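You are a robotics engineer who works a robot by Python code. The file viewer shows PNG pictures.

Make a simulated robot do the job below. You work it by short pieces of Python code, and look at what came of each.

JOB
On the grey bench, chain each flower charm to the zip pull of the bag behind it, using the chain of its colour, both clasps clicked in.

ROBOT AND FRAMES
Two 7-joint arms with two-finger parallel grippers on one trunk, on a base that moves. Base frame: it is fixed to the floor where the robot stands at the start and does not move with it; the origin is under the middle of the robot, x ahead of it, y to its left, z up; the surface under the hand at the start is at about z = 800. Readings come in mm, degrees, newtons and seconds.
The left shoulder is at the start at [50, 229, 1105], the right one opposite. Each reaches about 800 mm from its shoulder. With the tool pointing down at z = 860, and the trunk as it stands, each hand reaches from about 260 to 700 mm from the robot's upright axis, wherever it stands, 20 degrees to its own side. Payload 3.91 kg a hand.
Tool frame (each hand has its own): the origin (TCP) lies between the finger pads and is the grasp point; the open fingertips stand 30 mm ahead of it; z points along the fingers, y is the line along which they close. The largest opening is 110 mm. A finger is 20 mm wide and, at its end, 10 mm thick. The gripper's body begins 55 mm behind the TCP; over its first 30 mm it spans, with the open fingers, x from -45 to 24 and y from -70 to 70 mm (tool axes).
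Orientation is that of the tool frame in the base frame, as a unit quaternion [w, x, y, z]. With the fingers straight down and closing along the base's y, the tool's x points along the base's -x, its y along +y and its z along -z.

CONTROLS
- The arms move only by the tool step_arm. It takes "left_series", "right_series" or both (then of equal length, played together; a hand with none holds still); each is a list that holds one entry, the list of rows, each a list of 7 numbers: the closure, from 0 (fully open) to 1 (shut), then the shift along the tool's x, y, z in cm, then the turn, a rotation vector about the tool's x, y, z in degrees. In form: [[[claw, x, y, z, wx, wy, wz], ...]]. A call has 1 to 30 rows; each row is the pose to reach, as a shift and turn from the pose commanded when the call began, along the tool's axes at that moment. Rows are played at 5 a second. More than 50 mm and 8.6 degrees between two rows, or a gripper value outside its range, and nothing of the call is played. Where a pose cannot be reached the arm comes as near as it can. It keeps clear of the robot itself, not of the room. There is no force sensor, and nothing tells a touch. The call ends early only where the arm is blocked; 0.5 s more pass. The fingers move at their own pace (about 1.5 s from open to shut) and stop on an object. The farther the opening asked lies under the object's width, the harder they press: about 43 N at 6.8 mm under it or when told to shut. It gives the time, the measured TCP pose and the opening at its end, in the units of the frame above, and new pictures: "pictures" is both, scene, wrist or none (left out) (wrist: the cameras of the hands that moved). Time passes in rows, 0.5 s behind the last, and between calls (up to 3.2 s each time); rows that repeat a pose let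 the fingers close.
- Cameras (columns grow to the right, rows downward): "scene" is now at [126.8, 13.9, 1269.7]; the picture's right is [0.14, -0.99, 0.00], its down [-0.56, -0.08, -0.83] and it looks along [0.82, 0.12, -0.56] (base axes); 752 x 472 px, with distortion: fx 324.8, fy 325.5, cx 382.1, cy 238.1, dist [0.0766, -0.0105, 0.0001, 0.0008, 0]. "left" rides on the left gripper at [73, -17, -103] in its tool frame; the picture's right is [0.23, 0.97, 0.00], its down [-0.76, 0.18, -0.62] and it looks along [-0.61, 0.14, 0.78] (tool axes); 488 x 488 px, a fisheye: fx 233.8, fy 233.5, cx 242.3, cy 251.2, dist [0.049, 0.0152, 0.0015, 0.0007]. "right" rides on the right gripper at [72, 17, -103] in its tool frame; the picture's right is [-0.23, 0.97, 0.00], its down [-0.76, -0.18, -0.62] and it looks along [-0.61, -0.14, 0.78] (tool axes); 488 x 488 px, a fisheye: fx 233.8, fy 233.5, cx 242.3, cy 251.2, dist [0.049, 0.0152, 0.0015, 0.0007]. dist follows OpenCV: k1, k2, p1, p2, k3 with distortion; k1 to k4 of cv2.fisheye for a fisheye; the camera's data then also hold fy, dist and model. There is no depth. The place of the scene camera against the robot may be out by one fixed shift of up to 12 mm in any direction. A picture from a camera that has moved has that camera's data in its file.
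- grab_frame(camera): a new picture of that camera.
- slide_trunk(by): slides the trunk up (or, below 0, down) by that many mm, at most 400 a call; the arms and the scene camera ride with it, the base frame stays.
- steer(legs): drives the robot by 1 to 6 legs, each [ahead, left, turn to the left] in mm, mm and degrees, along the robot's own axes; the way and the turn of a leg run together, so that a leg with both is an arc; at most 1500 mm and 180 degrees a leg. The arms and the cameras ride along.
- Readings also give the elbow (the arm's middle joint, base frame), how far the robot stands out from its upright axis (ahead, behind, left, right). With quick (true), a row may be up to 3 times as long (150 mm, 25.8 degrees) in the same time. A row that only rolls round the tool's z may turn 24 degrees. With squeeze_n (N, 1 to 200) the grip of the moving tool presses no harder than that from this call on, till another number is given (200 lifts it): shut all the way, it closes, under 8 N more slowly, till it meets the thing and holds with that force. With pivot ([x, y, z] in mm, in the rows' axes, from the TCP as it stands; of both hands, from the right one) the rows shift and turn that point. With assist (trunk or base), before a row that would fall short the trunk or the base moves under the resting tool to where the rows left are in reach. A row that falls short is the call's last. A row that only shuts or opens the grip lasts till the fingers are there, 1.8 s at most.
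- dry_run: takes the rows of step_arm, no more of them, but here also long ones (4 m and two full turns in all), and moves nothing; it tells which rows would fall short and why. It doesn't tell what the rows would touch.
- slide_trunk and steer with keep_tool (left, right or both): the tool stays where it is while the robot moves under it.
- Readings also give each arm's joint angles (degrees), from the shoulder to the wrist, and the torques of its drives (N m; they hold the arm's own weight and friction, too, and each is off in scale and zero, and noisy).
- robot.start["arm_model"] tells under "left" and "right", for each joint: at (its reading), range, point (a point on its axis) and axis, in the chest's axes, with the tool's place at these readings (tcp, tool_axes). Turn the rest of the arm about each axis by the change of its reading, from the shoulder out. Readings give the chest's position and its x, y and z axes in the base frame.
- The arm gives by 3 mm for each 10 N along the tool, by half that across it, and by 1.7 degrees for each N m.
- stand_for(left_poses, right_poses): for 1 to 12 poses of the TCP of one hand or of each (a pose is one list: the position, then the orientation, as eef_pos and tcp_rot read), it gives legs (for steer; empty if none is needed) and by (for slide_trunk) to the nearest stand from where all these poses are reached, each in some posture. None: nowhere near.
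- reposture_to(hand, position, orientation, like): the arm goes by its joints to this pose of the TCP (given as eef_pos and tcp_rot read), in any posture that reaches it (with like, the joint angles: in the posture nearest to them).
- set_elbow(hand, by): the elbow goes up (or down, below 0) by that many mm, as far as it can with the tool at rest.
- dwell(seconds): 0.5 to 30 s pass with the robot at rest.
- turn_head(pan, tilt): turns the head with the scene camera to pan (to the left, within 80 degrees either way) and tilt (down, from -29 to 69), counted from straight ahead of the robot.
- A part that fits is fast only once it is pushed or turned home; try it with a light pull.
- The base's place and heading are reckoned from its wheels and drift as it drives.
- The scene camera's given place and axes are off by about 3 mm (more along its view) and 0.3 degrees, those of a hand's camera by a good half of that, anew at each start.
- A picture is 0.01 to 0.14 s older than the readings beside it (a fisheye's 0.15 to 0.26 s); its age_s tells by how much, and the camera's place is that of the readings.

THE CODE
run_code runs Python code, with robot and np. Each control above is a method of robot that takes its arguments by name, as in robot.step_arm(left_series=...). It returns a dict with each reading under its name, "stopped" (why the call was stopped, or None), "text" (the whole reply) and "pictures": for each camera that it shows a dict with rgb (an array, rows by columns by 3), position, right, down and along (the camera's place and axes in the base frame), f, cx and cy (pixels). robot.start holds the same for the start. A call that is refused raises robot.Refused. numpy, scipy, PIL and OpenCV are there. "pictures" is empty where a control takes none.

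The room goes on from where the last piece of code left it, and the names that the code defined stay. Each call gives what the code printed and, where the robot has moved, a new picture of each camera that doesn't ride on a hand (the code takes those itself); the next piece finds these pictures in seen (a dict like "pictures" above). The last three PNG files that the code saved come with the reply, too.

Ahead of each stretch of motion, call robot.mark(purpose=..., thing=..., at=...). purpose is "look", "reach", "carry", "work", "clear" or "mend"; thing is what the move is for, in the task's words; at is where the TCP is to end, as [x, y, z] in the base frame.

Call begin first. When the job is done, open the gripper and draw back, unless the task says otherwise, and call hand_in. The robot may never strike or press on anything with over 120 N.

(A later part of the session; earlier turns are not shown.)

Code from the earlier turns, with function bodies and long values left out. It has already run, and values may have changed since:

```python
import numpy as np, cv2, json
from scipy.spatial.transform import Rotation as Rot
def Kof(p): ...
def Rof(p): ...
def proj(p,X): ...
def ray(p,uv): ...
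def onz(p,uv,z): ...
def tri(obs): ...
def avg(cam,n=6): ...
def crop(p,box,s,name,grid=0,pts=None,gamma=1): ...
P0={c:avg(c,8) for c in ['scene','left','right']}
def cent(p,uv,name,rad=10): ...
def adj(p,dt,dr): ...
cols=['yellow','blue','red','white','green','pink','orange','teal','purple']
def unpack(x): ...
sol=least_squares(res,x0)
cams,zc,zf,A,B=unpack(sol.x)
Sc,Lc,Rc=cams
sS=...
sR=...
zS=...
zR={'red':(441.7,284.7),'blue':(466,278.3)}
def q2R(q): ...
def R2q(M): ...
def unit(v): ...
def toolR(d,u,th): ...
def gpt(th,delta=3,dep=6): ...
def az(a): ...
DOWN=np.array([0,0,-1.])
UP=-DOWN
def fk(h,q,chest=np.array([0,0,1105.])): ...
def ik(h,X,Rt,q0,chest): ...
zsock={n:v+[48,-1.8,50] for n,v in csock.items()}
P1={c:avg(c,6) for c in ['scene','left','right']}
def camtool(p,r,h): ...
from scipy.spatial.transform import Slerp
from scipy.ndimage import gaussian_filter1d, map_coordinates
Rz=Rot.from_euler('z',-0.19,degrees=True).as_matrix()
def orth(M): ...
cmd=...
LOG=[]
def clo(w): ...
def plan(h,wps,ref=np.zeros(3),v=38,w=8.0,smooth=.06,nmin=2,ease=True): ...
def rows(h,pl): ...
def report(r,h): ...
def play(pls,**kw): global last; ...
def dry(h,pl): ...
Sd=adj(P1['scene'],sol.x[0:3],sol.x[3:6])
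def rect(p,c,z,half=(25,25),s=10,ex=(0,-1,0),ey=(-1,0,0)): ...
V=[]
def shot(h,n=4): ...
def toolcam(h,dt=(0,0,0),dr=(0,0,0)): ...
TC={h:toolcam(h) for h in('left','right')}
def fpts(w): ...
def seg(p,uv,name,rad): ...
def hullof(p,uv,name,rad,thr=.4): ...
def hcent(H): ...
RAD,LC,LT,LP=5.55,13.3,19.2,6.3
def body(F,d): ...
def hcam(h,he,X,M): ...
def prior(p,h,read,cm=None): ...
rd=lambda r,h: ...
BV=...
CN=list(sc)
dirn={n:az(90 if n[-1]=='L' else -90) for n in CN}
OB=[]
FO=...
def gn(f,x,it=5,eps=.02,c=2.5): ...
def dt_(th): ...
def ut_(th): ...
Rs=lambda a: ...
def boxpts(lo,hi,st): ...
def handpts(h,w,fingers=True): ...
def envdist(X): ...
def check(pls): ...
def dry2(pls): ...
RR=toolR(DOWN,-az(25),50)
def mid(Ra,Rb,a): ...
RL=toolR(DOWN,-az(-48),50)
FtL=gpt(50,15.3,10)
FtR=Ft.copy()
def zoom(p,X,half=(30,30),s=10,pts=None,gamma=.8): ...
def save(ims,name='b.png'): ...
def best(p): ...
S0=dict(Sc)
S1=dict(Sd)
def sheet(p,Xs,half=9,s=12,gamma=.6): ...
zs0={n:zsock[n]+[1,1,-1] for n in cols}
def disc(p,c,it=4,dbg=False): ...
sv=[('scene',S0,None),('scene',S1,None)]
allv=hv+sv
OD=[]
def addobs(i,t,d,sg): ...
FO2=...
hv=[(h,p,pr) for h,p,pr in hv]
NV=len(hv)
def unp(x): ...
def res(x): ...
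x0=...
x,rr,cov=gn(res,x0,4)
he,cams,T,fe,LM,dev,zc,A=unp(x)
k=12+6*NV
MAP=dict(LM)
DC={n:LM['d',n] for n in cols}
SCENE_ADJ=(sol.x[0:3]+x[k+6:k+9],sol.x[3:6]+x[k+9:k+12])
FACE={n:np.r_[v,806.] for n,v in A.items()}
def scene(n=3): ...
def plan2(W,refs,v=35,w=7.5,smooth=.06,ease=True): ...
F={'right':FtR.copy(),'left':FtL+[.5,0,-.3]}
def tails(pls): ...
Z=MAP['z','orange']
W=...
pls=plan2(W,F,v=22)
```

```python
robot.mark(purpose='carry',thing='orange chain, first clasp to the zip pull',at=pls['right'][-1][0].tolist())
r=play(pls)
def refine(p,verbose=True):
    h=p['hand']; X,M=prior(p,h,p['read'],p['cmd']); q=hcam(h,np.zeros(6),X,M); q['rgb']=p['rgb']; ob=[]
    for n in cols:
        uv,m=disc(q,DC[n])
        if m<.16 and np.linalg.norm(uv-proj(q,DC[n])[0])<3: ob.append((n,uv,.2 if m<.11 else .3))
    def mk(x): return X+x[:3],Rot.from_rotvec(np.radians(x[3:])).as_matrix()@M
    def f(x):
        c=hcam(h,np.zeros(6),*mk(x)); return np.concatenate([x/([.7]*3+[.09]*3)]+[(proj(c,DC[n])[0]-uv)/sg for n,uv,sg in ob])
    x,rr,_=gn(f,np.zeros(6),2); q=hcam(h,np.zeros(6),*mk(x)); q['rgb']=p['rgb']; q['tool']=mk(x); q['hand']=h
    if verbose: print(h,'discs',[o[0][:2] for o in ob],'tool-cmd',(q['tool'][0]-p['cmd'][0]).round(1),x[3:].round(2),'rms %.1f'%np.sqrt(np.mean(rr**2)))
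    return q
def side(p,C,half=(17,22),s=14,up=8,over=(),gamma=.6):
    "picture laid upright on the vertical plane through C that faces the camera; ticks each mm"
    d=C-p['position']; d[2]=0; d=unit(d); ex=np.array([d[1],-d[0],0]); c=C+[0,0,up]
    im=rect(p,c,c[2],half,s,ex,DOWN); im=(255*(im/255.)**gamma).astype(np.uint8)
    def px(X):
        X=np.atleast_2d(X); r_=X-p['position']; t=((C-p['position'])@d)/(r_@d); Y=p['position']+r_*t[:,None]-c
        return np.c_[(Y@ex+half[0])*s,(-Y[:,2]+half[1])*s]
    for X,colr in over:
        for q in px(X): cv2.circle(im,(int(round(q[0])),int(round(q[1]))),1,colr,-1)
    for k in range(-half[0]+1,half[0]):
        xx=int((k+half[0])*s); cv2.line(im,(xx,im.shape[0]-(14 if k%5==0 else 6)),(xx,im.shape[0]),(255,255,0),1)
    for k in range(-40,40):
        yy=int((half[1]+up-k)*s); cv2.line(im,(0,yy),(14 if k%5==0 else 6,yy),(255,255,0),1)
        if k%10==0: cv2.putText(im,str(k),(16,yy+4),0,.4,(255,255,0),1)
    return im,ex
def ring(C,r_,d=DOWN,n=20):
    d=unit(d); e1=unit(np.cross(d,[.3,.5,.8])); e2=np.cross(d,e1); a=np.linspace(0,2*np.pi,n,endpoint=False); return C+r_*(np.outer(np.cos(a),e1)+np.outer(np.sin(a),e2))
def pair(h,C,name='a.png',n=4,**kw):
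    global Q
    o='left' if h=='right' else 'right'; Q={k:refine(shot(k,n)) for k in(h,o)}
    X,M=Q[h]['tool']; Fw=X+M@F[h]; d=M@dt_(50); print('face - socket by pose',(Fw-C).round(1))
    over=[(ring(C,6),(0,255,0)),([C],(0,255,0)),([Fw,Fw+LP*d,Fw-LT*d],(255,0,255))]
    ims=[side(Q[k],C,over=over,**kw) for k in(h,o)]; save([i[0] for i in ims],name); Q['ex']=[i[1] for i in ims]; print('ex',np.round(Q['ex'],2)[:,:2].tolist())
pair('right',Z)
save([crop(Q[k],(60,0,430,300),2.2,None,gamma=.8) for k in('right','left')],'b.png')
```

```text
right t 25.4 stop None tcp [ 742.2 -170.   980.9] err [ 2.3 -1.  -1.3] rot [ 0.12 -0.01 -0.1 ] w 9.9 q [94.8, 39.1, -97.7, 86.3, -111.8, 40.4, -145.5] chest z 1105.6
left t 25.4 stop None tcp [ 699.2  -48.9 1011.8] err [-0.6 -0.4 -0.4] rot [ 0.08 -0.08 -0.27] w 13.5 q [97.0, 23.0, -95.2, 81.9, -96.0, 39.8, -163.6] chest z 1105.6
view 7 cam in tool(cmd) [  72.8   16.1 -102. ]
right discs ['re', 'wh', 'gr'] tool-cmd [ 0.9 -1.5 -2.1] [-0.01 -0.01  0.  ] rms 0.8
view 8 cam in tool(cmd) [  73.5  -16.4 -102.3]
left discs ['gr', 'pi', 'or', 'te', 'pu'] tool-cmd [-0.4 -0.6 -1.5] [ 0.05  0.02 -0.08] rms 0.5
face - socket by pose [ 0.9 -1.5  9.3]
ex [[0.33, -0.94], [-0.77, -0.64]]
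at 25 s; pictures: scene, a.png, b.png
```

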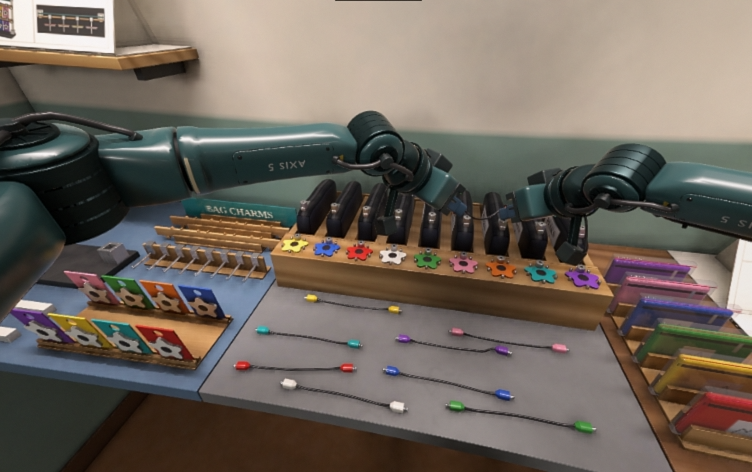

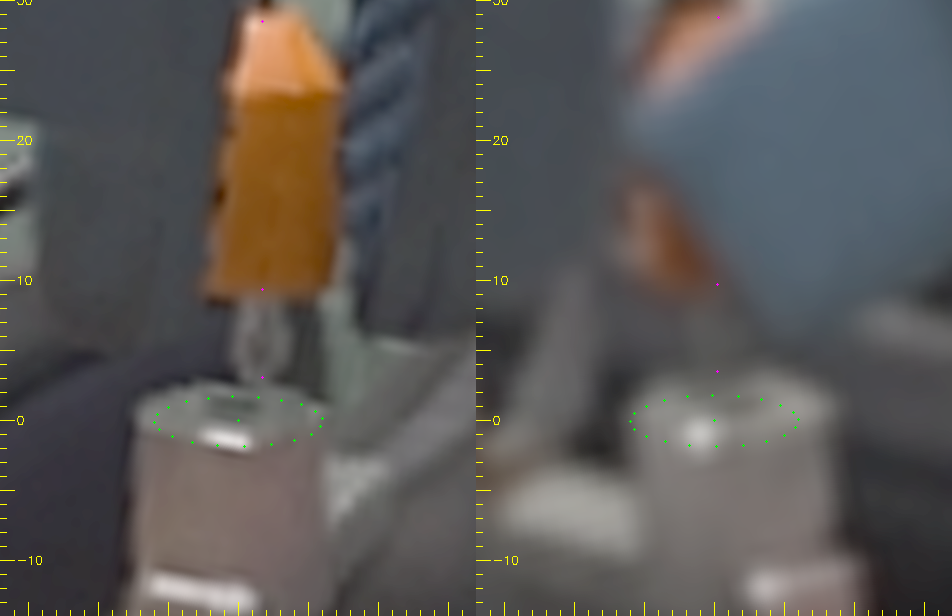

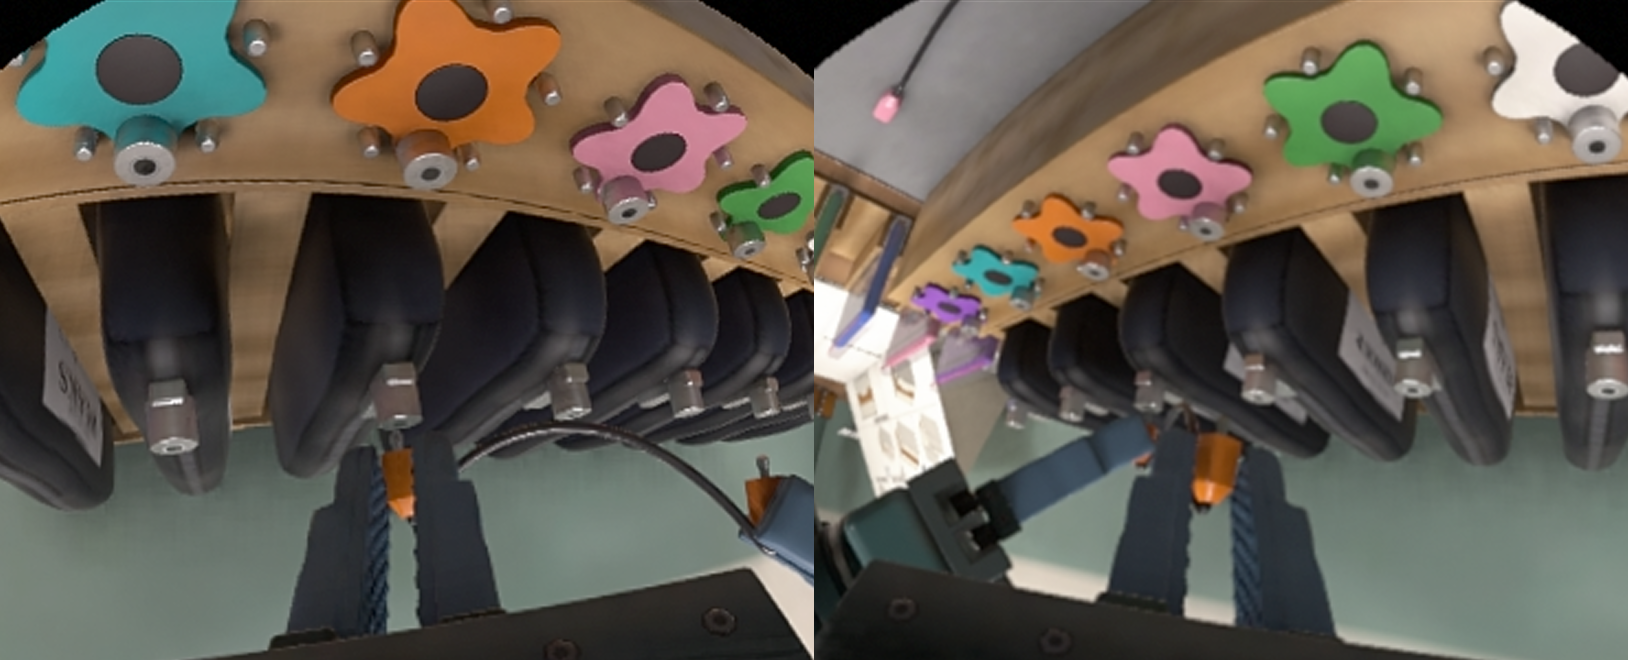

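```python
def off(a,b): return np.r_[np.linalg.solve(np.array(Q['ex'])[:,:2],[a,b]),0]
def nudge(h,dv,n=2,g=None,hold=0,**kw):
    p,M,g0=cmd[h]; g=g0 if g is None else g; dv=np.atleast_2d(np.array(dv,float))
    if len(dv)==1: dv=np.array([dv[0]*(i+1)/n for i in range(n)])
    pl=[(p+d,M,g) for d in dv]; pl+=[pl[-1]]*hold; return play({h:pl},**kw)
_side=side
def side(p,C,**kw):
    ov=kw.pop('over',()); a,ex=_side(p,C,**kw,gamma=1); b,_=_side(p,C,over=ov,**kw,gamma=1)
    core=a[int(a.shape[0]*.3):-20,30:].mean(2); lo,hi=np.percentile(core,[1,97]); im=(255*np.clip((a.astype(float)-lo*.8)/(hi-lo*.8+1),0,1)**.75).astype(np.uint8)
    m=(a!=b).any(2); im[m]=b[m]; return im,ex
def pair(h,C,name='a.png',n=6,over=True,**kw):
    global Q
    o='left' if h=='right' else 'right'; Q={k:refine(shot(k,n)) for k in(h,o)}
    X,M=Q[h]['tool']; Fw=X+M@F[h]; d=M@dt_(50); print('face - socket by pose',(Fw-C).round(1))
    ov=[(ring(C,6.8),(0,255,0)),([C],(0,255,0)),([Fw,Fw+LP*d,Fw-LT*d],(255,0,255))] if over else ()
    ims=[side(Q[k],C,over=ov,**kw) for k in(h,o)]; save([i[0] for i in ims],name); Q['ex']=[i[1] for i in ims]; print('ex',np.round(Q['ex'],2)[:,:2].tolist())
e=off(2.05,-1.55); print(e)
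robot.mark(purpose='work',thing='click the orange clasp into the zip pull',at=(cmd['right'][0]-e+[0,0,-9]).tolist())
nudge('right',-e+[0,0,-1])
pair('right',Z)
```

```text
[ 2.96219355 -1.14388908  0.        ]
right t 26.3 stop None tcp [ 737.  -169.4  982.1] err [ 0.  -1.6  0.9] rot [ 0.15 -0.16 -0.09] w 9.9 q [95.0, 39.5, -97.7, 87.5, -112.6, 40.8, -144.3] chest z 1105.6
view 9 cam in tool(cmd) [  72.2   16.7 -103.7]
right discs ['re', 'wh', 'gr', 'pi', 'or', 'te'] tool-cmd [-0.8 -1.2 -0.3] [0.08 0.   0.03] rms 0.5
view 10 cam in tool(cmd) [  73.4  -16.6 -102.2]
left discs ['gr', 'pi', 'or', 'te', 'pu'] tool-cmd [-0.4 -0.6 -1.6] [ 0.04  0.02 -0.07] rms 0.5
face - socket by pose [-3.7 -0.  10.1]
ex [[0.31, -0.95], [-0.77, -0.64]]
at 26 s; pictures: scene, a.png
```

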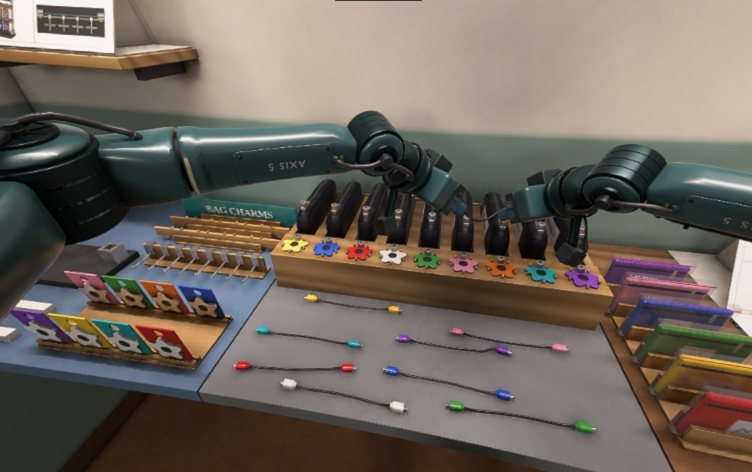

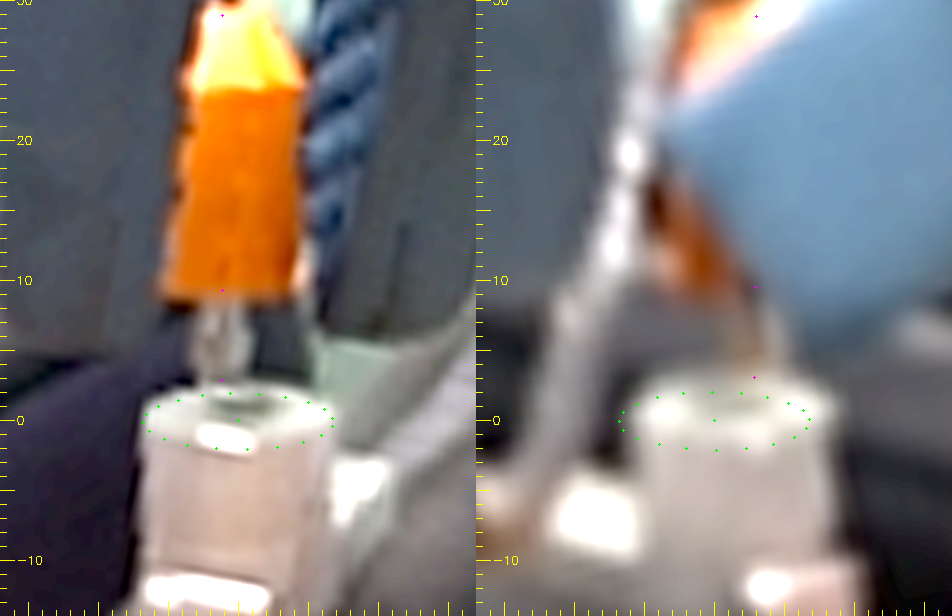

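```python
last=robot.dwell(seconds=1.0); report(last,'right'); report(last,'left')
pair('right',Z)
```

```text
right t 27.5 stop None tcp [ 737.1 -169.4  982.1] err [ 0.1 -1.6  0.9] rot [ 0.12 -0.01 -0.1 ] w 9.9 q [94.9, 39.4, -97.7, 87.5, -112.6, 40.8, -144.3] chest z 1105.6
left t 27.5 stop None tcp [ 699.4  -48.9 1011.8] err [-0.4 -0.4 -0.4] rot [ 0.08 -0.08 -0.27] w 13.5 q [97.0, 23.0, -95.2, 81.8, -96.0, 39.8, -163.6] chest z 1105.6
view 11 cam in tool(cmd) [  72.2   16.7 -103.6]
right discs ['re', 'wh', 'gr', 'pi', 'or', 'te'] tool-cmd [-0.7 -1.1 -0.3] [0.08 0.   0.04] rms 0.5
view 12 cam in tool(cmd) [  73.5  -16.5 -102.3]
left discs ['gr', 'pi', 'or', 'te', 'pu'] tool-cmd [-0.3 -0.6 -1.6] [ 0.04  0.02 -0.07] rms 0.4
face - socket by pose [-3.6  0.1 10. ]
ex [[0.31, -0.95], [-0.77, -0.64]]
at 27 s; pictures: scene, a.png
```

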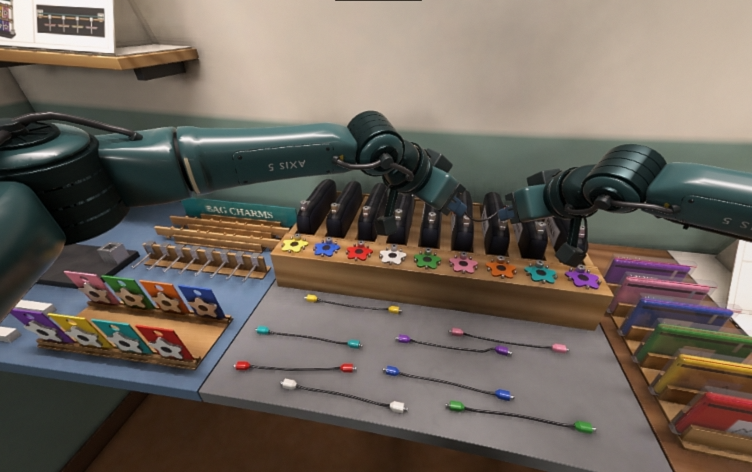

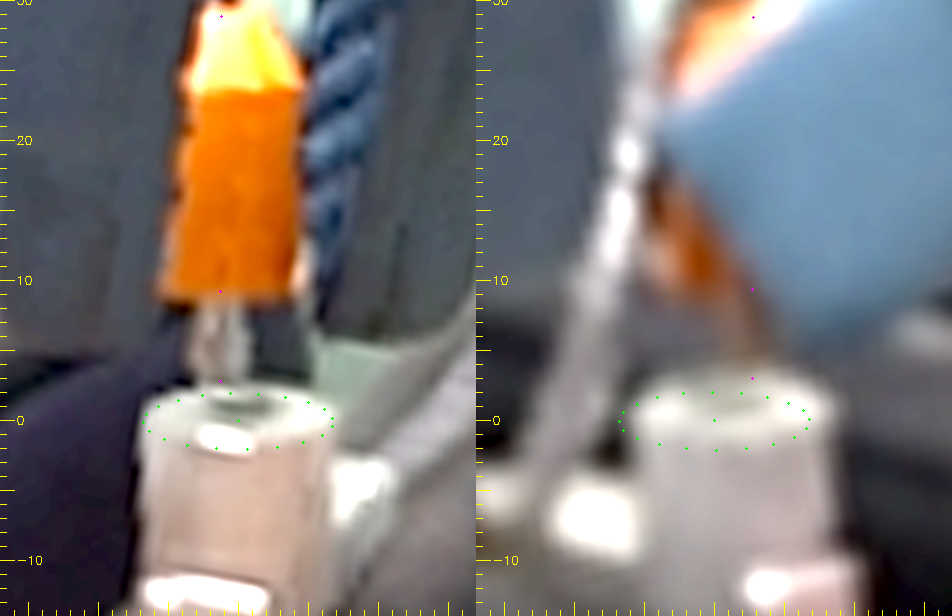

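```python
np.set_printoptions(suppress=True,precision=3,linewidth=160)
Rb=Rz; chp=np.array([87.6,-25.3,1105.6])
def fkw(h,q):
    p,M,_=fk(h,q,np.zeros(3)); return chp+Rb@p,Rb@M
for h,c,M,r in LOG:
    p,Mf=fkw(h,r[h+'_joint angles']); print(h[0],c.round(1),'read-cmd',(np.array(r[h+'_eef_pos'])-c).round(1),'fk-cmd',(p-c).round(1),np.degrees(Rot.from_matrix(Mf@M.T).as_rotvec()).round(2),'elbow',r[h+'_elbow'],'chest',r['chest position'],r['trunk travel left (down, up)'],r['robot x, y, heading'])
for i,p in enumerate(V):
    X,M=p['cmd']; print(i,p['hand'][0],'cam-cmd',(p['position']-X-M@TC[p['hand']]['position']).round(1),'read-cmd',(p['read'][0]-X).round(1),np.degrees(Rot.from_matrix(Rof(p).T@Rof(TC[p['hand']])@M.T).as_rotvec()).round(2))
```

```text
r [ 535.  -144.1  866.4] read-cmd [-2.   0.9 -0. ] fk-cmd [-1.8  0.4 -2. ] [-0.05  0.21  0.14] elbow [334.0, -486.9, 1046.1] chest [88.2, -25.3, 1107.1] [-325.0, 178.0] [86.7, -24.5, -0.0]
r [ 536.4 -143.1  830.6] read-cmd [ 0.9 -0.9  0.3] fk-cmd [-0.3 -1.1 -0.7] [-0.03  0.15  0.19] elbow [335.9, -482.4, 1035.8] chest [88.1, -25.4, 1106.7] [-325.0, 178.0] [86.7, -24.5, -0.0]
r [ 616.  -176.4  986.8] read-cmd [ 1.8  1.4 -1.3] fk-cmd [0.5 0.9 1.9] [-0.19 -0.26  0.09] elbow [347.3, -480.8, 1132.3] chest [87.5, -24.7, 1104.5] [-325.0, 178.0] [86.7, -24.5, -0.0]
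r [ 589.5 -175.5 1016.8] read-cmd [-0.7  0.3 -0. ] fk-cmd [0.5 0.3 0.6] [ 0.14 -0.3   0.05] elbow [316.1, -505.0, 1141.9] chest [88.2, -25.5, 1105.6] [-325.0, 178.0] [86.7, -24.5, -0.0]
l [ 579.4 -116.9  885.9] read-cmd [ 1.1 -0.3 -0.5] fk-cmd [ 0.9 -0.1 -1. ] [ 0.13 -0.11 -0.16] elbow [438.5, 283.8, 1061.9] chest [88.2, -25.5, 1105.6] [-325.0, 178.0] [86.7, -24.5, -0.0]
l [ 605.7 -147.2  884.5] read-cmd [ 0.2 -0.1  1.4] fk-cmd [0.1 0.2 0.7] [ 0.2  -0.15 -0.3 ] elbow [445.7, 249.7, 1063.8] chest [88.2, -25.5, 1105.6] [-325.0, 178.0] [86.7, -24.5, -0.0]
r [ 739.9 -169.   982.2] read-cmd [ 2.3 -1.  -1.3] fk-cmd [ 1.1 -1.1 -1.5] [ 0.13 -0.16 -0.01] elbow [388.0, -434.8, 1125.5] chest [88.2, -25.4, 1105.6] [-325.0, 178.0] [86.7, -24.5, -0.0]
l [ 699.8  -48.5 1012.2] read-cmd [-0.6 -0.4 -0.4] fk-cmd [-0.1 -0.3 -0.7] [ 0.26 -0.12 -0.3 ] elbow [429.4, 303.6, 1140.6] chest [88.2, -25.4, 1105.6] [-325.0, 178.0] [86.7, -24.5, -0.0]
r [ 737.  -167.8  981.2] read-cmd [ 0.  -1.6  0.9] fk-cmd [ 0.1 -1.   0.9] [ 0.19 -0.19 -0.1 ] elbow [390.5, -438.3, 1126.8] chest [88.2, -25.5, 1105.6] [-325.0, 178.0] [86.7, -24.5, -0.0]
0 r cam-cmd [-0.4  1.3 -0.5] read-cmd [-2.   0.9 -0. ] [ 0.03 -0.03  0.16]
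1 r cam-cmd [ 0.6 -1.4 -0.2] read-cmd [ 0.9 -0.9  0.3] [0.04 0.09 0.13]
2 r cam-cmd [-1.   0.9 -1. ] read-cmd [ 1.8  1.4 -1.3] [-0.25 -0.08  0.02]
3 r cam-cmd [-1.4  0.2  0.6] read-cmd [-0.7  0.3 -0. ] [ 0.11 -0.18  0.05]
4 l cam-cmd [ 1.9 -0.7 -1.2] read-cmd [ 1.1 -0.3 -0.5] [ 0.21 -0.15 -0.09]
5 r cam-cmd [-1.4  0.1  0.6] read-cmd [-0.7  0.2 -0.1] [ 0.11 -0.17  0.05]
6 l cam-cmd [ 1.8 -0.6 -0.3] read-cmd [ 0.2 -0.1  1.4] [ 0.17 -0.03 -0.16]
7 r cam-cmd [ 0.7 -1.  -1.1] read-cmd [ 2.3 -1.  -1.3] [ 0.18 -0.2   0.09]
8 l cam-cmd [ 1.4 -1.1 -2.2] read-cmd [-0.6 -0.4 -0.4] [ 0.18 -0.14 -0.14]
9 r cam-cmd [-0.3 -0.8  0.5] read-cmd [ 0.  -1.6  0.9] [ 0.1  -0.27  0.03]
10 l cam-cmd [ 1.3 -1.3 -2.2] read-cmd [-0.4 -0.4 -0.4] [ 0.18 -0.13 -0.15]
11 r cam-cmd [-0.3 -0.8  0.4] read-cmd [ 0.1 -1.6  0.9] [ 0.09 -0.26  0.03]
12 l cam-cmd [ 1.3 -1.2 -2.2] read-cmd [-0.4 -0.4 -0.4] [ 0.18 -0.13 -0.15]
at 27 s; pictures: none, as the robot has not moved
```

```python
c=np.array([2.0,-.7,0])
nudge('right',[c,c+[0,0,-1.5],c+[0,0,-3.2],c+[0,0,-4.5]])
pair('right',Z,over=False)
```

```text
right t 28.4 stop None tcp [ 739.5 -168.7  978.2] err [ 0.5 -0.2  1.5] rot [ 0.24 -0.29  0.07] w 9.9 q [94.4, 39.2, -97.7, 86.8, -112.9, 40.1, -144.6] chest z 1105.6
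view 13 cam in tool(cmd) [  70.1   16.9 -102.7]
right discs ['re', 'wh', 'gr', 'pi', 'or', 'te'] tool-cmd [-0.2 -0.3  1.6] [ 0.09  0.02 -0.02] rms 0.5
view 14 cam in tool(cmd) [  73.4  -16.7 -102.5]
left discs ['gr', 'pi', 'or', 'te', 'pu'] tool-cmd [-0.5 -0.5 -1.5] [ 0.04  0.02 -0.06] rms 0.4
face - socket by pose [-1.1  0.2  7.5]
ex [[0.31, -0.95], [-0.77, -0.64]]
at 28 s; pictures: scene, a.png
```

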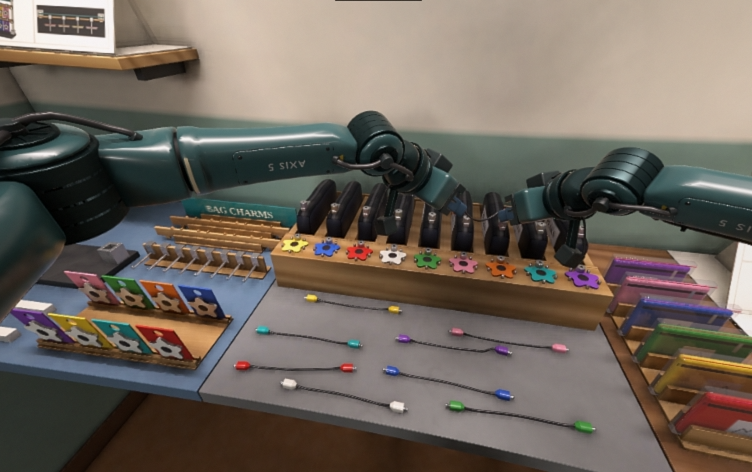

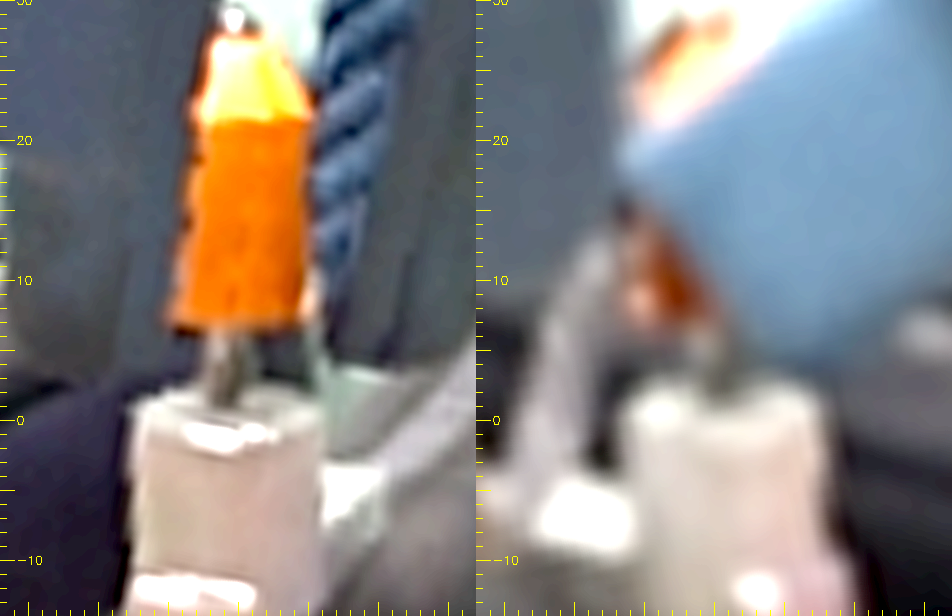

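```python
def jac(h,q,ref):
    q=np.array(q,float); p,M=fkw(h,q); X=p+M@ref; J=[]
    for e in np.eye(7):
        p2,M2=fkw(h,q+.01*e); J.append((p2+M2@ref-X)/np.radians(.01)/1000)
    return np.array(J)
def force(h,r,r0):
    J=jac(h,r[h+'_joint angles'],F[h]); dt=np.array(r[h+'_joint torques'])-np.array(r0[h+'_joint torques']); w=1/np.array([1,1,.7,.7,.25,.25,.25])
    return -np.linalg.lstsq(J*w[:,None],dt*w,rcond=None)[0]
Ls=[l[3] for l in LOG if l[0]=='right'][-3:]
for r in Ls: print(r['right_joint torques'],force('right',r,Ls[1]).round(1))
print(jac('right',last['right_joint angles'],F['right']).T.round(2))
rawz=lambda p,X,half=(22,26),s=11: zoom(p,X,half,s,gamma=.55)[::-1,::-1]
save([rawz(Q['right'],Z+[0,0,5]),rawz(best(V[11]),Z+[0,0,5])],'b.png')
```

```text
[16.24, -0.52, 5.8, -0.45, -0.41, -0.32, -0.14] [-1.5  0.1  0.8]
[16.52, -1.09, 6.18, 0.17, -0.43, -0.29, -0.02] [-0. -0. -0.]
[14.47, 0.24, 4.61, -0.3, -0.31, -0.14, -0.14] [-2.1  0.   3.3]
[[ 0.15  0.1   0.09 -0.29 -0.1  -0.05 -0.  ]
 [-0.   -0.61  0.15  0.37  0.09 -0.17  0.  ]
 [ 0.63  0.01  0.47 -0.04 -0.06 -0.14 -0.  ]]
at 28 s; pictures: b.png
```

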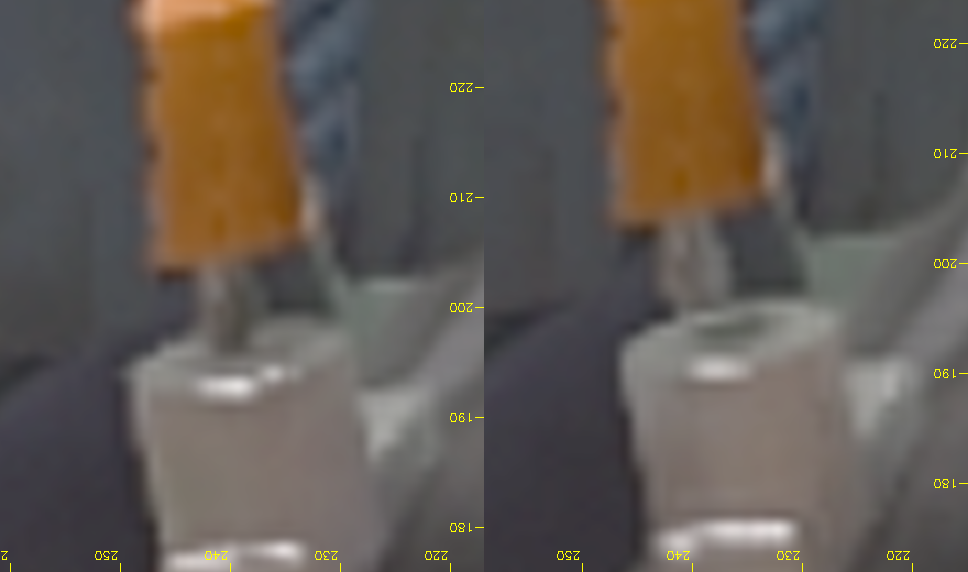

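```python
r0=Ls[1]
fw=az(25)
nudge('right',-5*UP+.4*fw,n=4)
print('force',force('right',last,r0).round(1))
pair('right',Z,over=False)
```

```text
right t 29.4 stop None tcp [ 739.6 -169.1  975.8] err [ 0.3 -0.7  4.1] rot [ 0.31 -0.65  0.06] w 9.9 q [94.0, 39.3, -97.8, 87.0, -113.8, 39.6, -143.9] chest z 1105.6
force [-3.4 -1.1  7.5]
view 15 cam in tool(cmd) [  69.8   17.2 -105.3]
right discs ['re', 'wh', 'gr', 'pi', 'or', 'te'] tool-cmd [-0.7 -1.1  3.5] [0.1  0.02 0.02] rms 0.5
view 16 cam in tool(cmd) [  73.   -17.1 -102.4]
left discs ['gr', 'pi', 'or', 'te', 'pu'] tool-cmd [-0.8 -0.6 -1.2] [ 0.03  0.02 -0.06] rms 0.4
face - socket by pose [-1.1 -0.3  4.5]
ex [[0.32, -0.95], [-0.77, -0.64]]
at 29 s; pictures: scene, a.png
```

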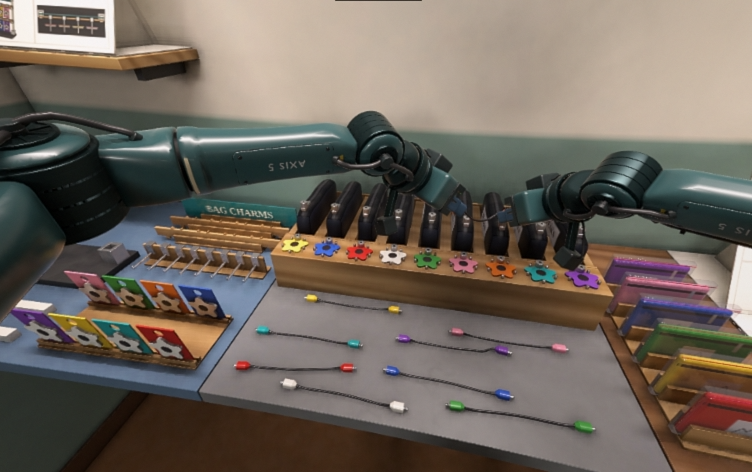

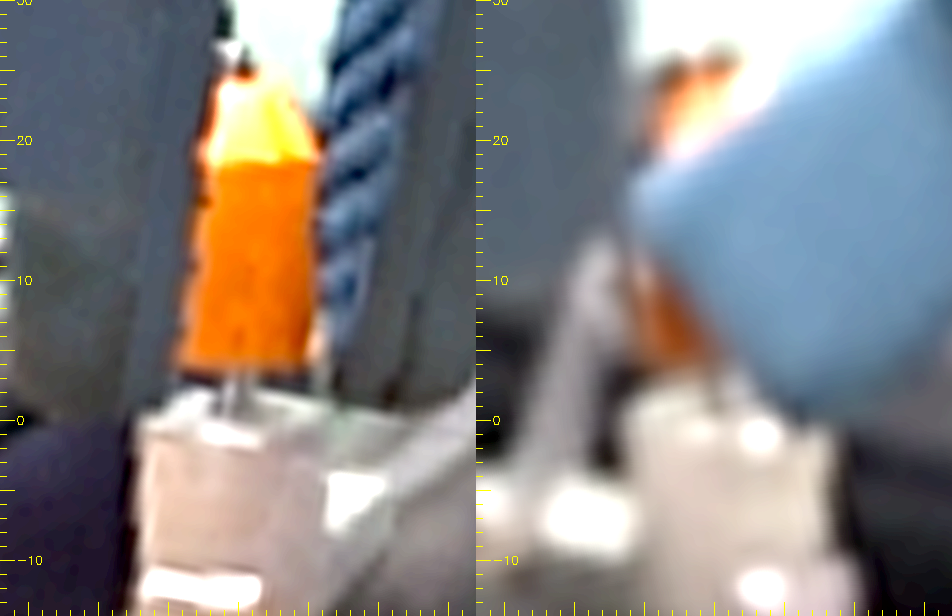

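```python
nudge('right',-7.5*UP+1.0*fw,n=4)
print('force',force('right',last,r0).round(1))
pair('right',Z,over=False)
```

```text
right t 30.3 stop None tcp [ 740.4 -168.   970.2] err [ 0.2 -0.   6. ] rot [ 0.38 -0.74 -0.05] w 9.9 q [93.5, 39.3, -97.9, 86.8, -114.3, 39.0, -143.8] chest z 1105.1
force [-5.7 -2.7 10.9]
view 17 cam in tool(cmd) [  68.2   16.3 -108.6]
right discs ['re', 'wh', 'gr', 'pi', 'or', 'te'] tool-cmd [-1.5 -1.6  6.5] [0.16 0.03 0.05] rms 0.9
view 18 cam in tool(cmd) [  73.   -17.4 -102.9]
left discs ['gr', 'pi', 'or', 'te', 'pu'] tool-cmd [-1.  -0.6 -1.1] [ 0.02  0.02 -0.05] rms 0.5
face - socket by pose [-1.  -0.3  0.1]
ex [[0.32, -0.95], [-0.77, -0.64]]
at 30 s; pictures: scene, a.png
```

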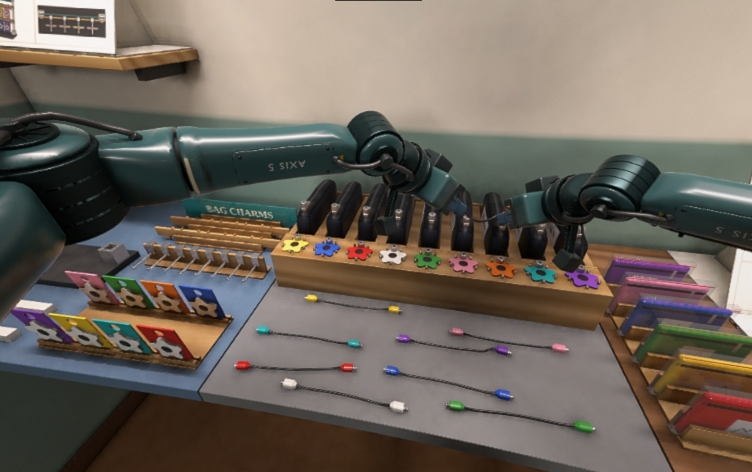

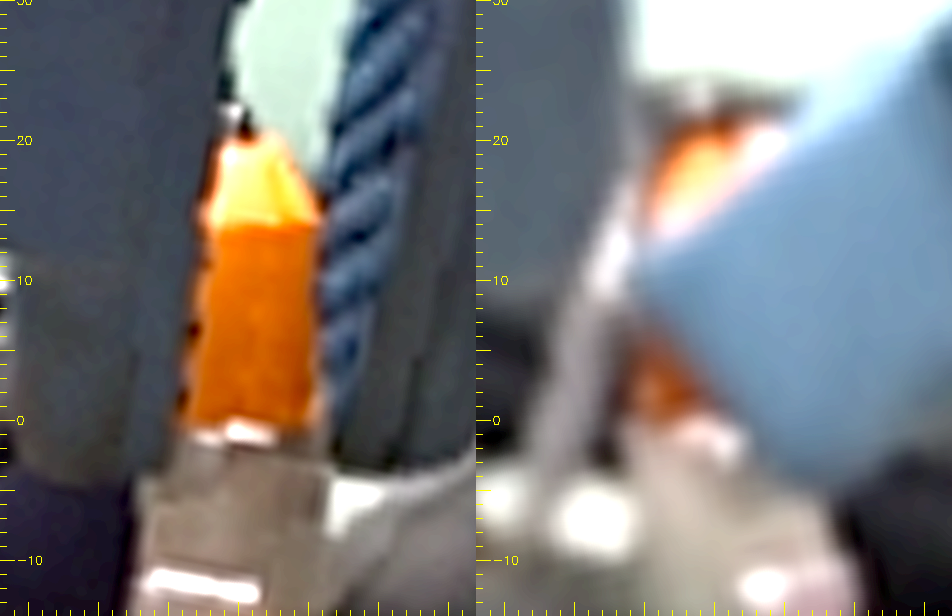

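```python
nudge('right',-3.5*UP,n=2)
print('force',force('right',last,r0).round(1))
pair('right',Z,over=False)
```

```text
right t 31.2 stop None tcp [ 740.3 -167.7  970. ] err [0.1 0.3 9.3] rot [ 0.56 -1.27  0.13] w 9.9 q [94.1, 39.2, -99.4, 86.9, -115.0, 37.7, -142.6] chest z 1105.8
force [-4.  -1.5 13.9]
view 19 cam in tool(cmd) [  66.7   16.7 -109.5]
right discs ['pi', 'or'] tool-cmd [-1.1 -1.   9.3] [0.07 0.03 0.01] rms 1.3
view 20 cam in tool(cmd) [  72.5  -17.5 -103.2]
left discs ['gr', 'pi', 'or', 'te', 'pu'] tool-cmd [-1.5 -0.6 -0.2] [-0.01  0.03 -0.04] rms 0.4
face - socket by pose [-0.5  0.2 -0.5]
ex [[0.32, -0.95], [-0.77, -0.64]]
at 31 s; pictures: scene, a.png
```

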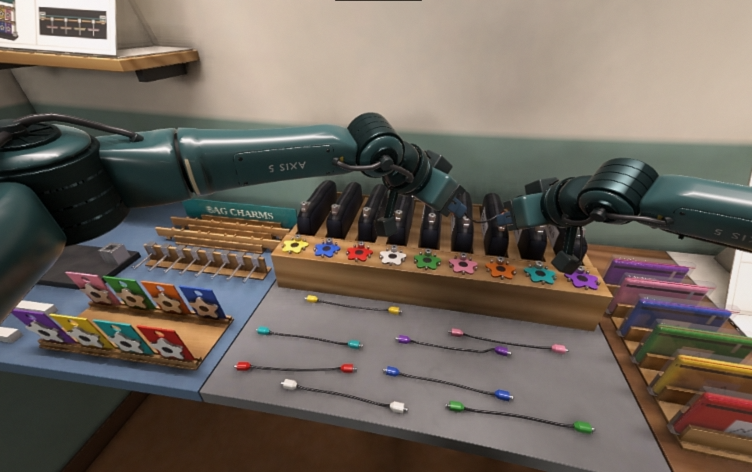

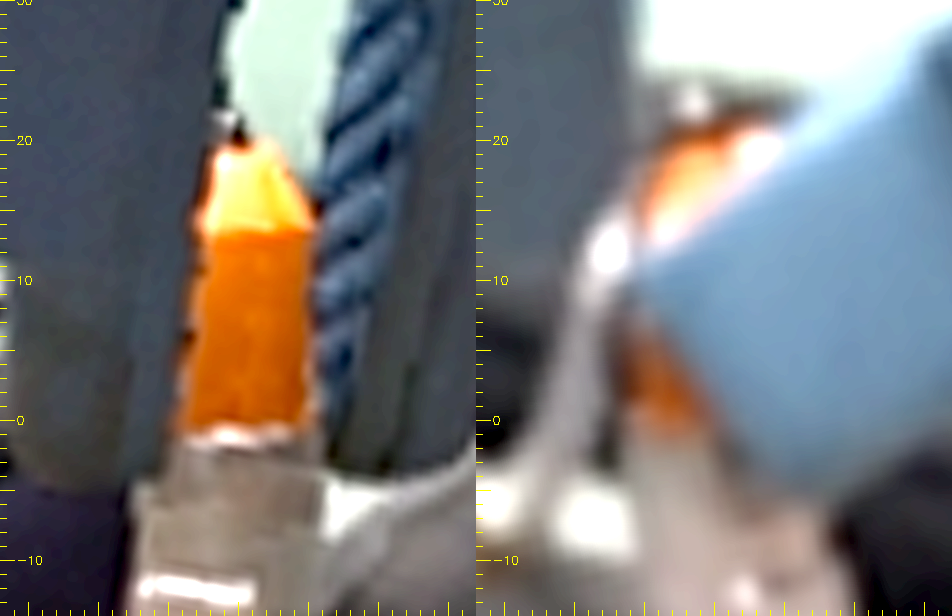

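```python
robot.mark(purpose='work',thing='light pull on the orange clasp in the zip pull',at=(cmd['right'][0]+[0,0,13]).tolist())
nudge('right',13*UP-1.2*fw,n=3)
print('force',force('right',last,r0).round(1))
pair('right',Z,over=False)
```

```text
right t 32.5 stop None tcp [ 739.8 -169.4  974.2] err [ 0.6 -0.9  0.5] rot [ 0.17 -0.26 -0.1 ] w 9.9 q [95.0, 39.0, -99.3, 86.7, -112.7, 39.3, -144.0] chest z 1106.4
force [ 0.6  1.4 -1.6]
view 21 cam in tool(cmd) [  71.1   16.6 -103.9]
right discs ['re', 'wh', 'gr'] tool-cmd [-0.5 -1.1 -0.9] [-0.01  0.    0.03] rms 0.8
view 22 cam in tool(cmd) [  72.3  -16.9 -102.7]
left discs ['gr', 'pi', 'or', 'te', 'pu'] tool-cmd [-0.1 -0.6 -1.4] [ 0.02  0.02 -0.02] rms 0.5
face - socket by pose [-1.2 -0.5  2. ]
ex [[0.32, -0.95], [-0.77, -0.64]]
at 33 s; pictures: scene, a.png
```

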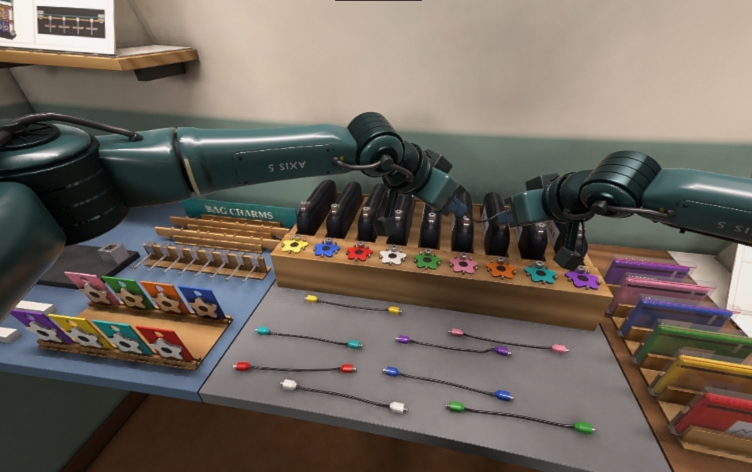

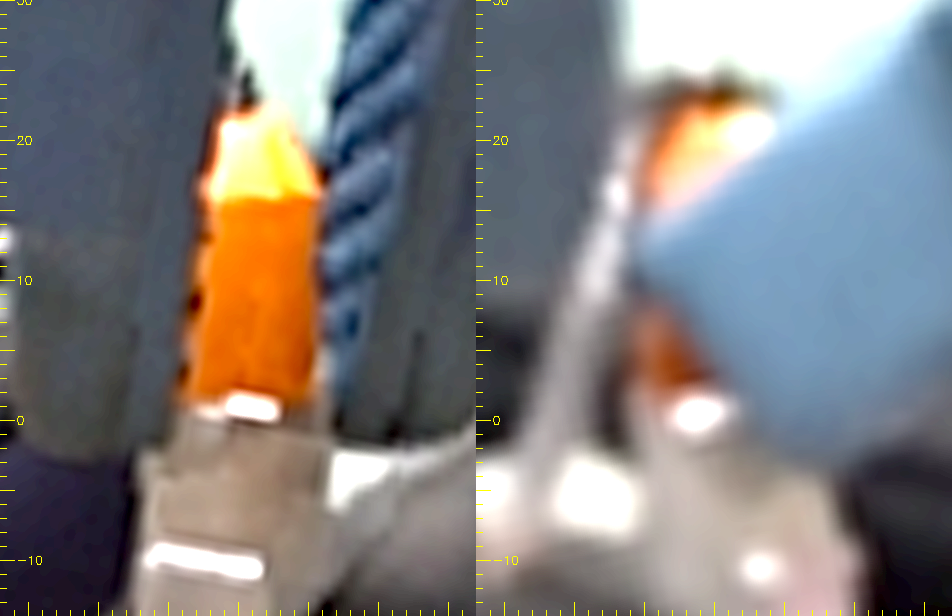

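```python
LP=7.3
def ref_now(h): return cmd[h][0]+cmd[h][1]@F[h]
h='right'; p,M,g=cmd[h]; C=MAP['c','orange']
pl0=[(p+[0,0,-2.2],M,1.0),(p+[0,0,-2.2],M,clo(24))]
robot.mark(purpose='clear',thing='orange clasp in the zip pull',at=(C+[-15,-95,50]-M@F[h]).tolist())
play({h:pl0})
Fr=ref_now('right'); Fl=ref_now('left')
W={'right':[(Fr-RR[:,2]*28,RR,clo(26)),(Fr+[-50,-60,20],RR,clo(30)),(C+[-15,-95,50],RR,clo(30)),(C+[-15,-95,50],RR,clo(30))],
   'left':[(Fl+[0,-8,-2],RL,1),(C+[0,45,72],RL,1),(C+[0,0,42],RL,1),(C+[0,0,LP+4],RL,1)]}
pls=plan2(W,F,v=22); dry2(pls)
```

```text
right t 33.8 stop None tcp [ 738.6 -169.2  972.4] err [-0.6 -0.7  0.9] rot [ 0.17 -0.26 -0.1 ] w 23.4 q [94.7, 39.1, -99.3, 86.9, -113.2, 39.1, -143.7] chest z 1106.4
clear: {'rblock': (58.7, 8), 'rbags': (8.6, 0), 'rside': (58.4, 8), 'lblock': (22.2, 8), 'lbags': (9.2, 7), 'hands': (54.9, 6)}
9 rows: every row is in reach
at 34 s; pictures: scene
```

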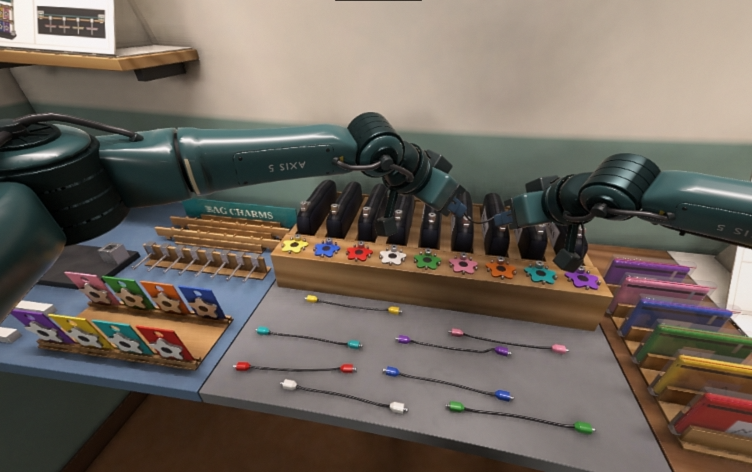

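```python
robot.mark(purpose='carry',thing='orange chain, second clasp to the flower charm',at=pls['left'][-1][0].tolist())
r=play(pls); r0=r
pair('left',C)
save([crop(Q[k],(60,0,430,300),2.2,None,gamma=.8)[::-1,::-1] for k in('left','right')],'b.png')
```

```text
right t 36.0 stop None tcp [ 673.3 -261.8  970.8] err [-0.4  0.4 -0.8] rot [ 0.01 -0.03 -0.15] w 29.6 q [95.8, 59.6, -99.5, 103.2, -110.5, 38.7, -150.2] chest z 1105.2
left t 36.0 stop None tcp [ 699.5 -144.9  934.4] err [ 0.9 -2.2 -0.8] rot [ 0.17 -0.   -0.39] w 13.5 q [90.9, 6.6, -100.8, 69.6, -106.2, 33.1, -153.0] chest z 1105.2
view 23 cam in tool(cmd) [  72.   -17.2 -102.9]
left discs ['te'] tool-cmd [ 0.8 -1.7  1.6] [-0.03  0.    0.  ] rms 1.1
view 24 cam in tool(cmd) [  72.2   17.9 -104.6]
right discs ['gr', 'pi', 'or', 'te', 'pu'] tool-cmd [-1.8  0.4 -0.4] [0.01 0.02 0.05] rms 0.6
face - socket by pose [ 0.7 -1.7 12.9]
ex [[-0.66, -0.75], [0.66, -0.75]]
at 36 s; pictures: scene, a.png, b.png
```

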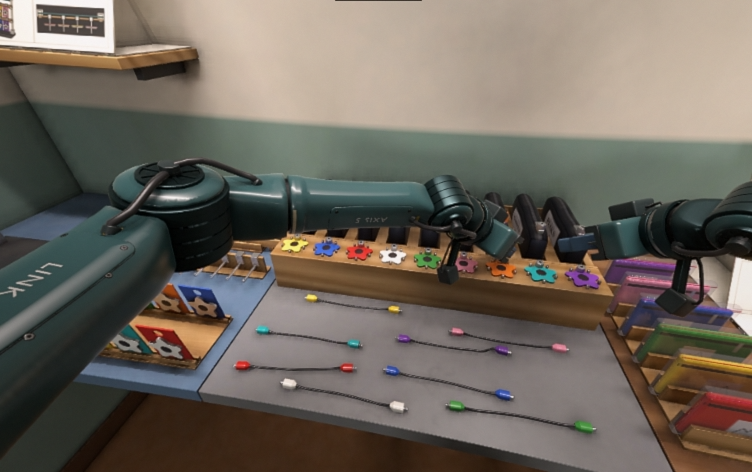

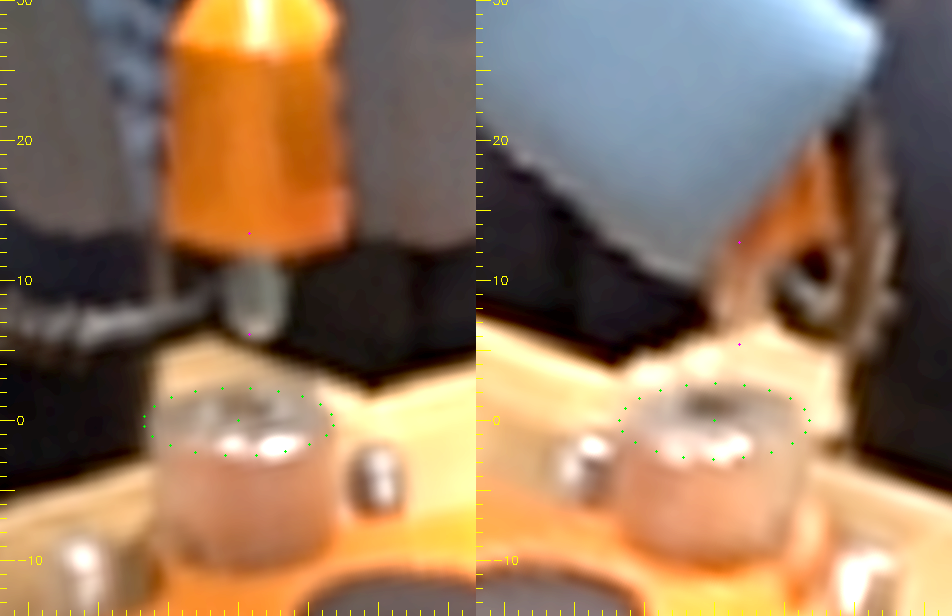

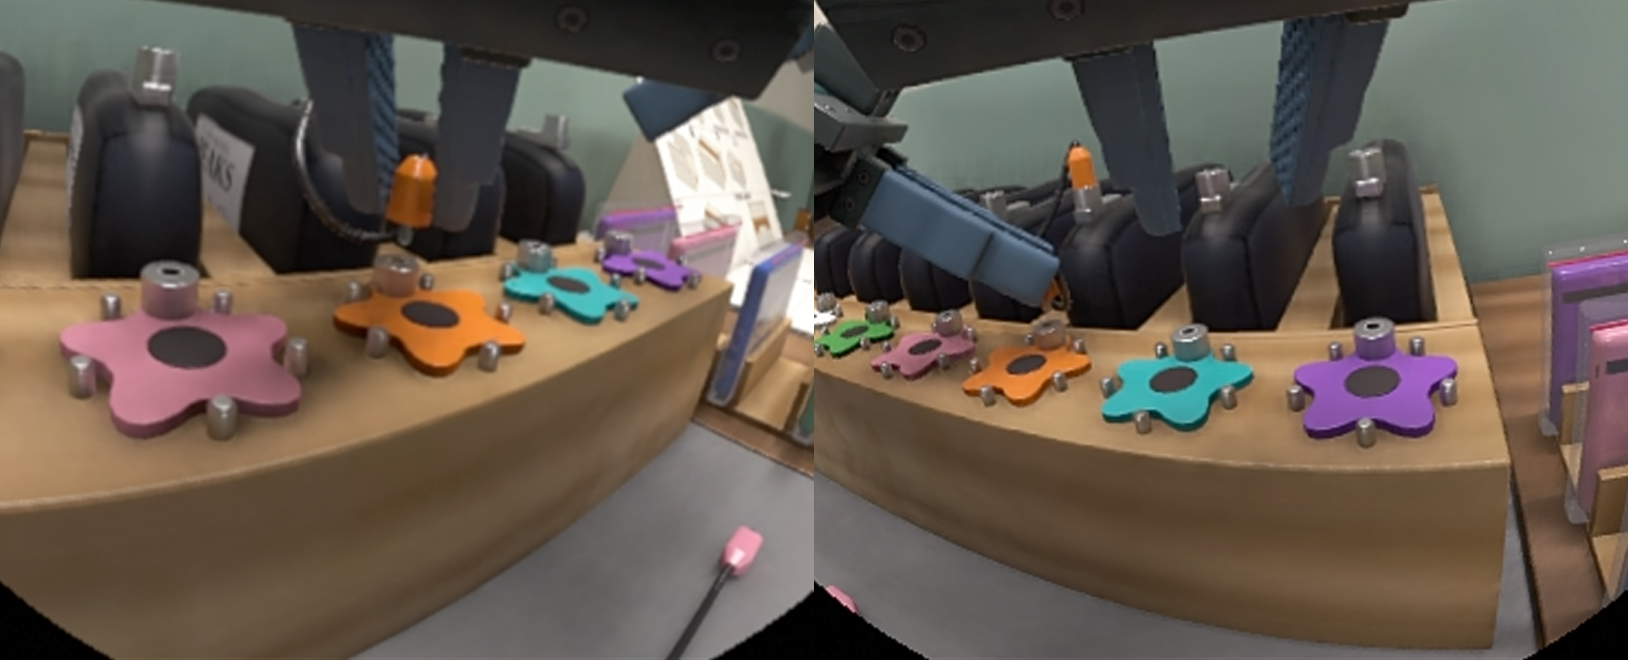

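```python
h='left'; e=off(.7,1.9); print(e); c=-.6*e
robot.mark(purpose='work',thing='click the orange clasp into the flower charm',at=(cmd[h][0]+c+[0,0,-12]).tolist())
nudge(h,[c+[0,0,-1.5],c+[0,0,-4],c+[0,0,-6],c+[0,0,-7.5]])
print('force',force(h,last,r0).round(1))
pair(h,C,over=False)
```

```text
[ 0.911 -1.733  0.   ]
left t 37.1 stop None tcp [ 698.6 -142.3  930.4] err [ 0.5 -0.6  2.7] rot [-0.08 -0.17 -0.34] w 13.4 q [90.4, 6.8, -101.0, 69.8, -106.9, 32.4, -152.6] chest z 1105.3
force [-0.4  0.8  4.8]
view 25 cam in tool(cmd) [  70.2  -16.1 -103.8]
left discs ['pi', 'te'] tool-cmd [ 0.7 -0.4  2.8] [-0.05  0.    0.  ] rms 0.7
view 26 cam in tool(cmd) [  72.    18.3 -104.9]
right discs ['wh', 'gr', 'pi', 'or', 'te', 'pu'] tool-cmd [-1.9  0.7  0.1] [0.01 0.02 0.05] rms 0.7
face - socket by pose [0.2 0.5 6.6]
ex [[-0.67, -0.74], [0.66, -0.75]]
at 37 s; pictures: scene, a.png
```

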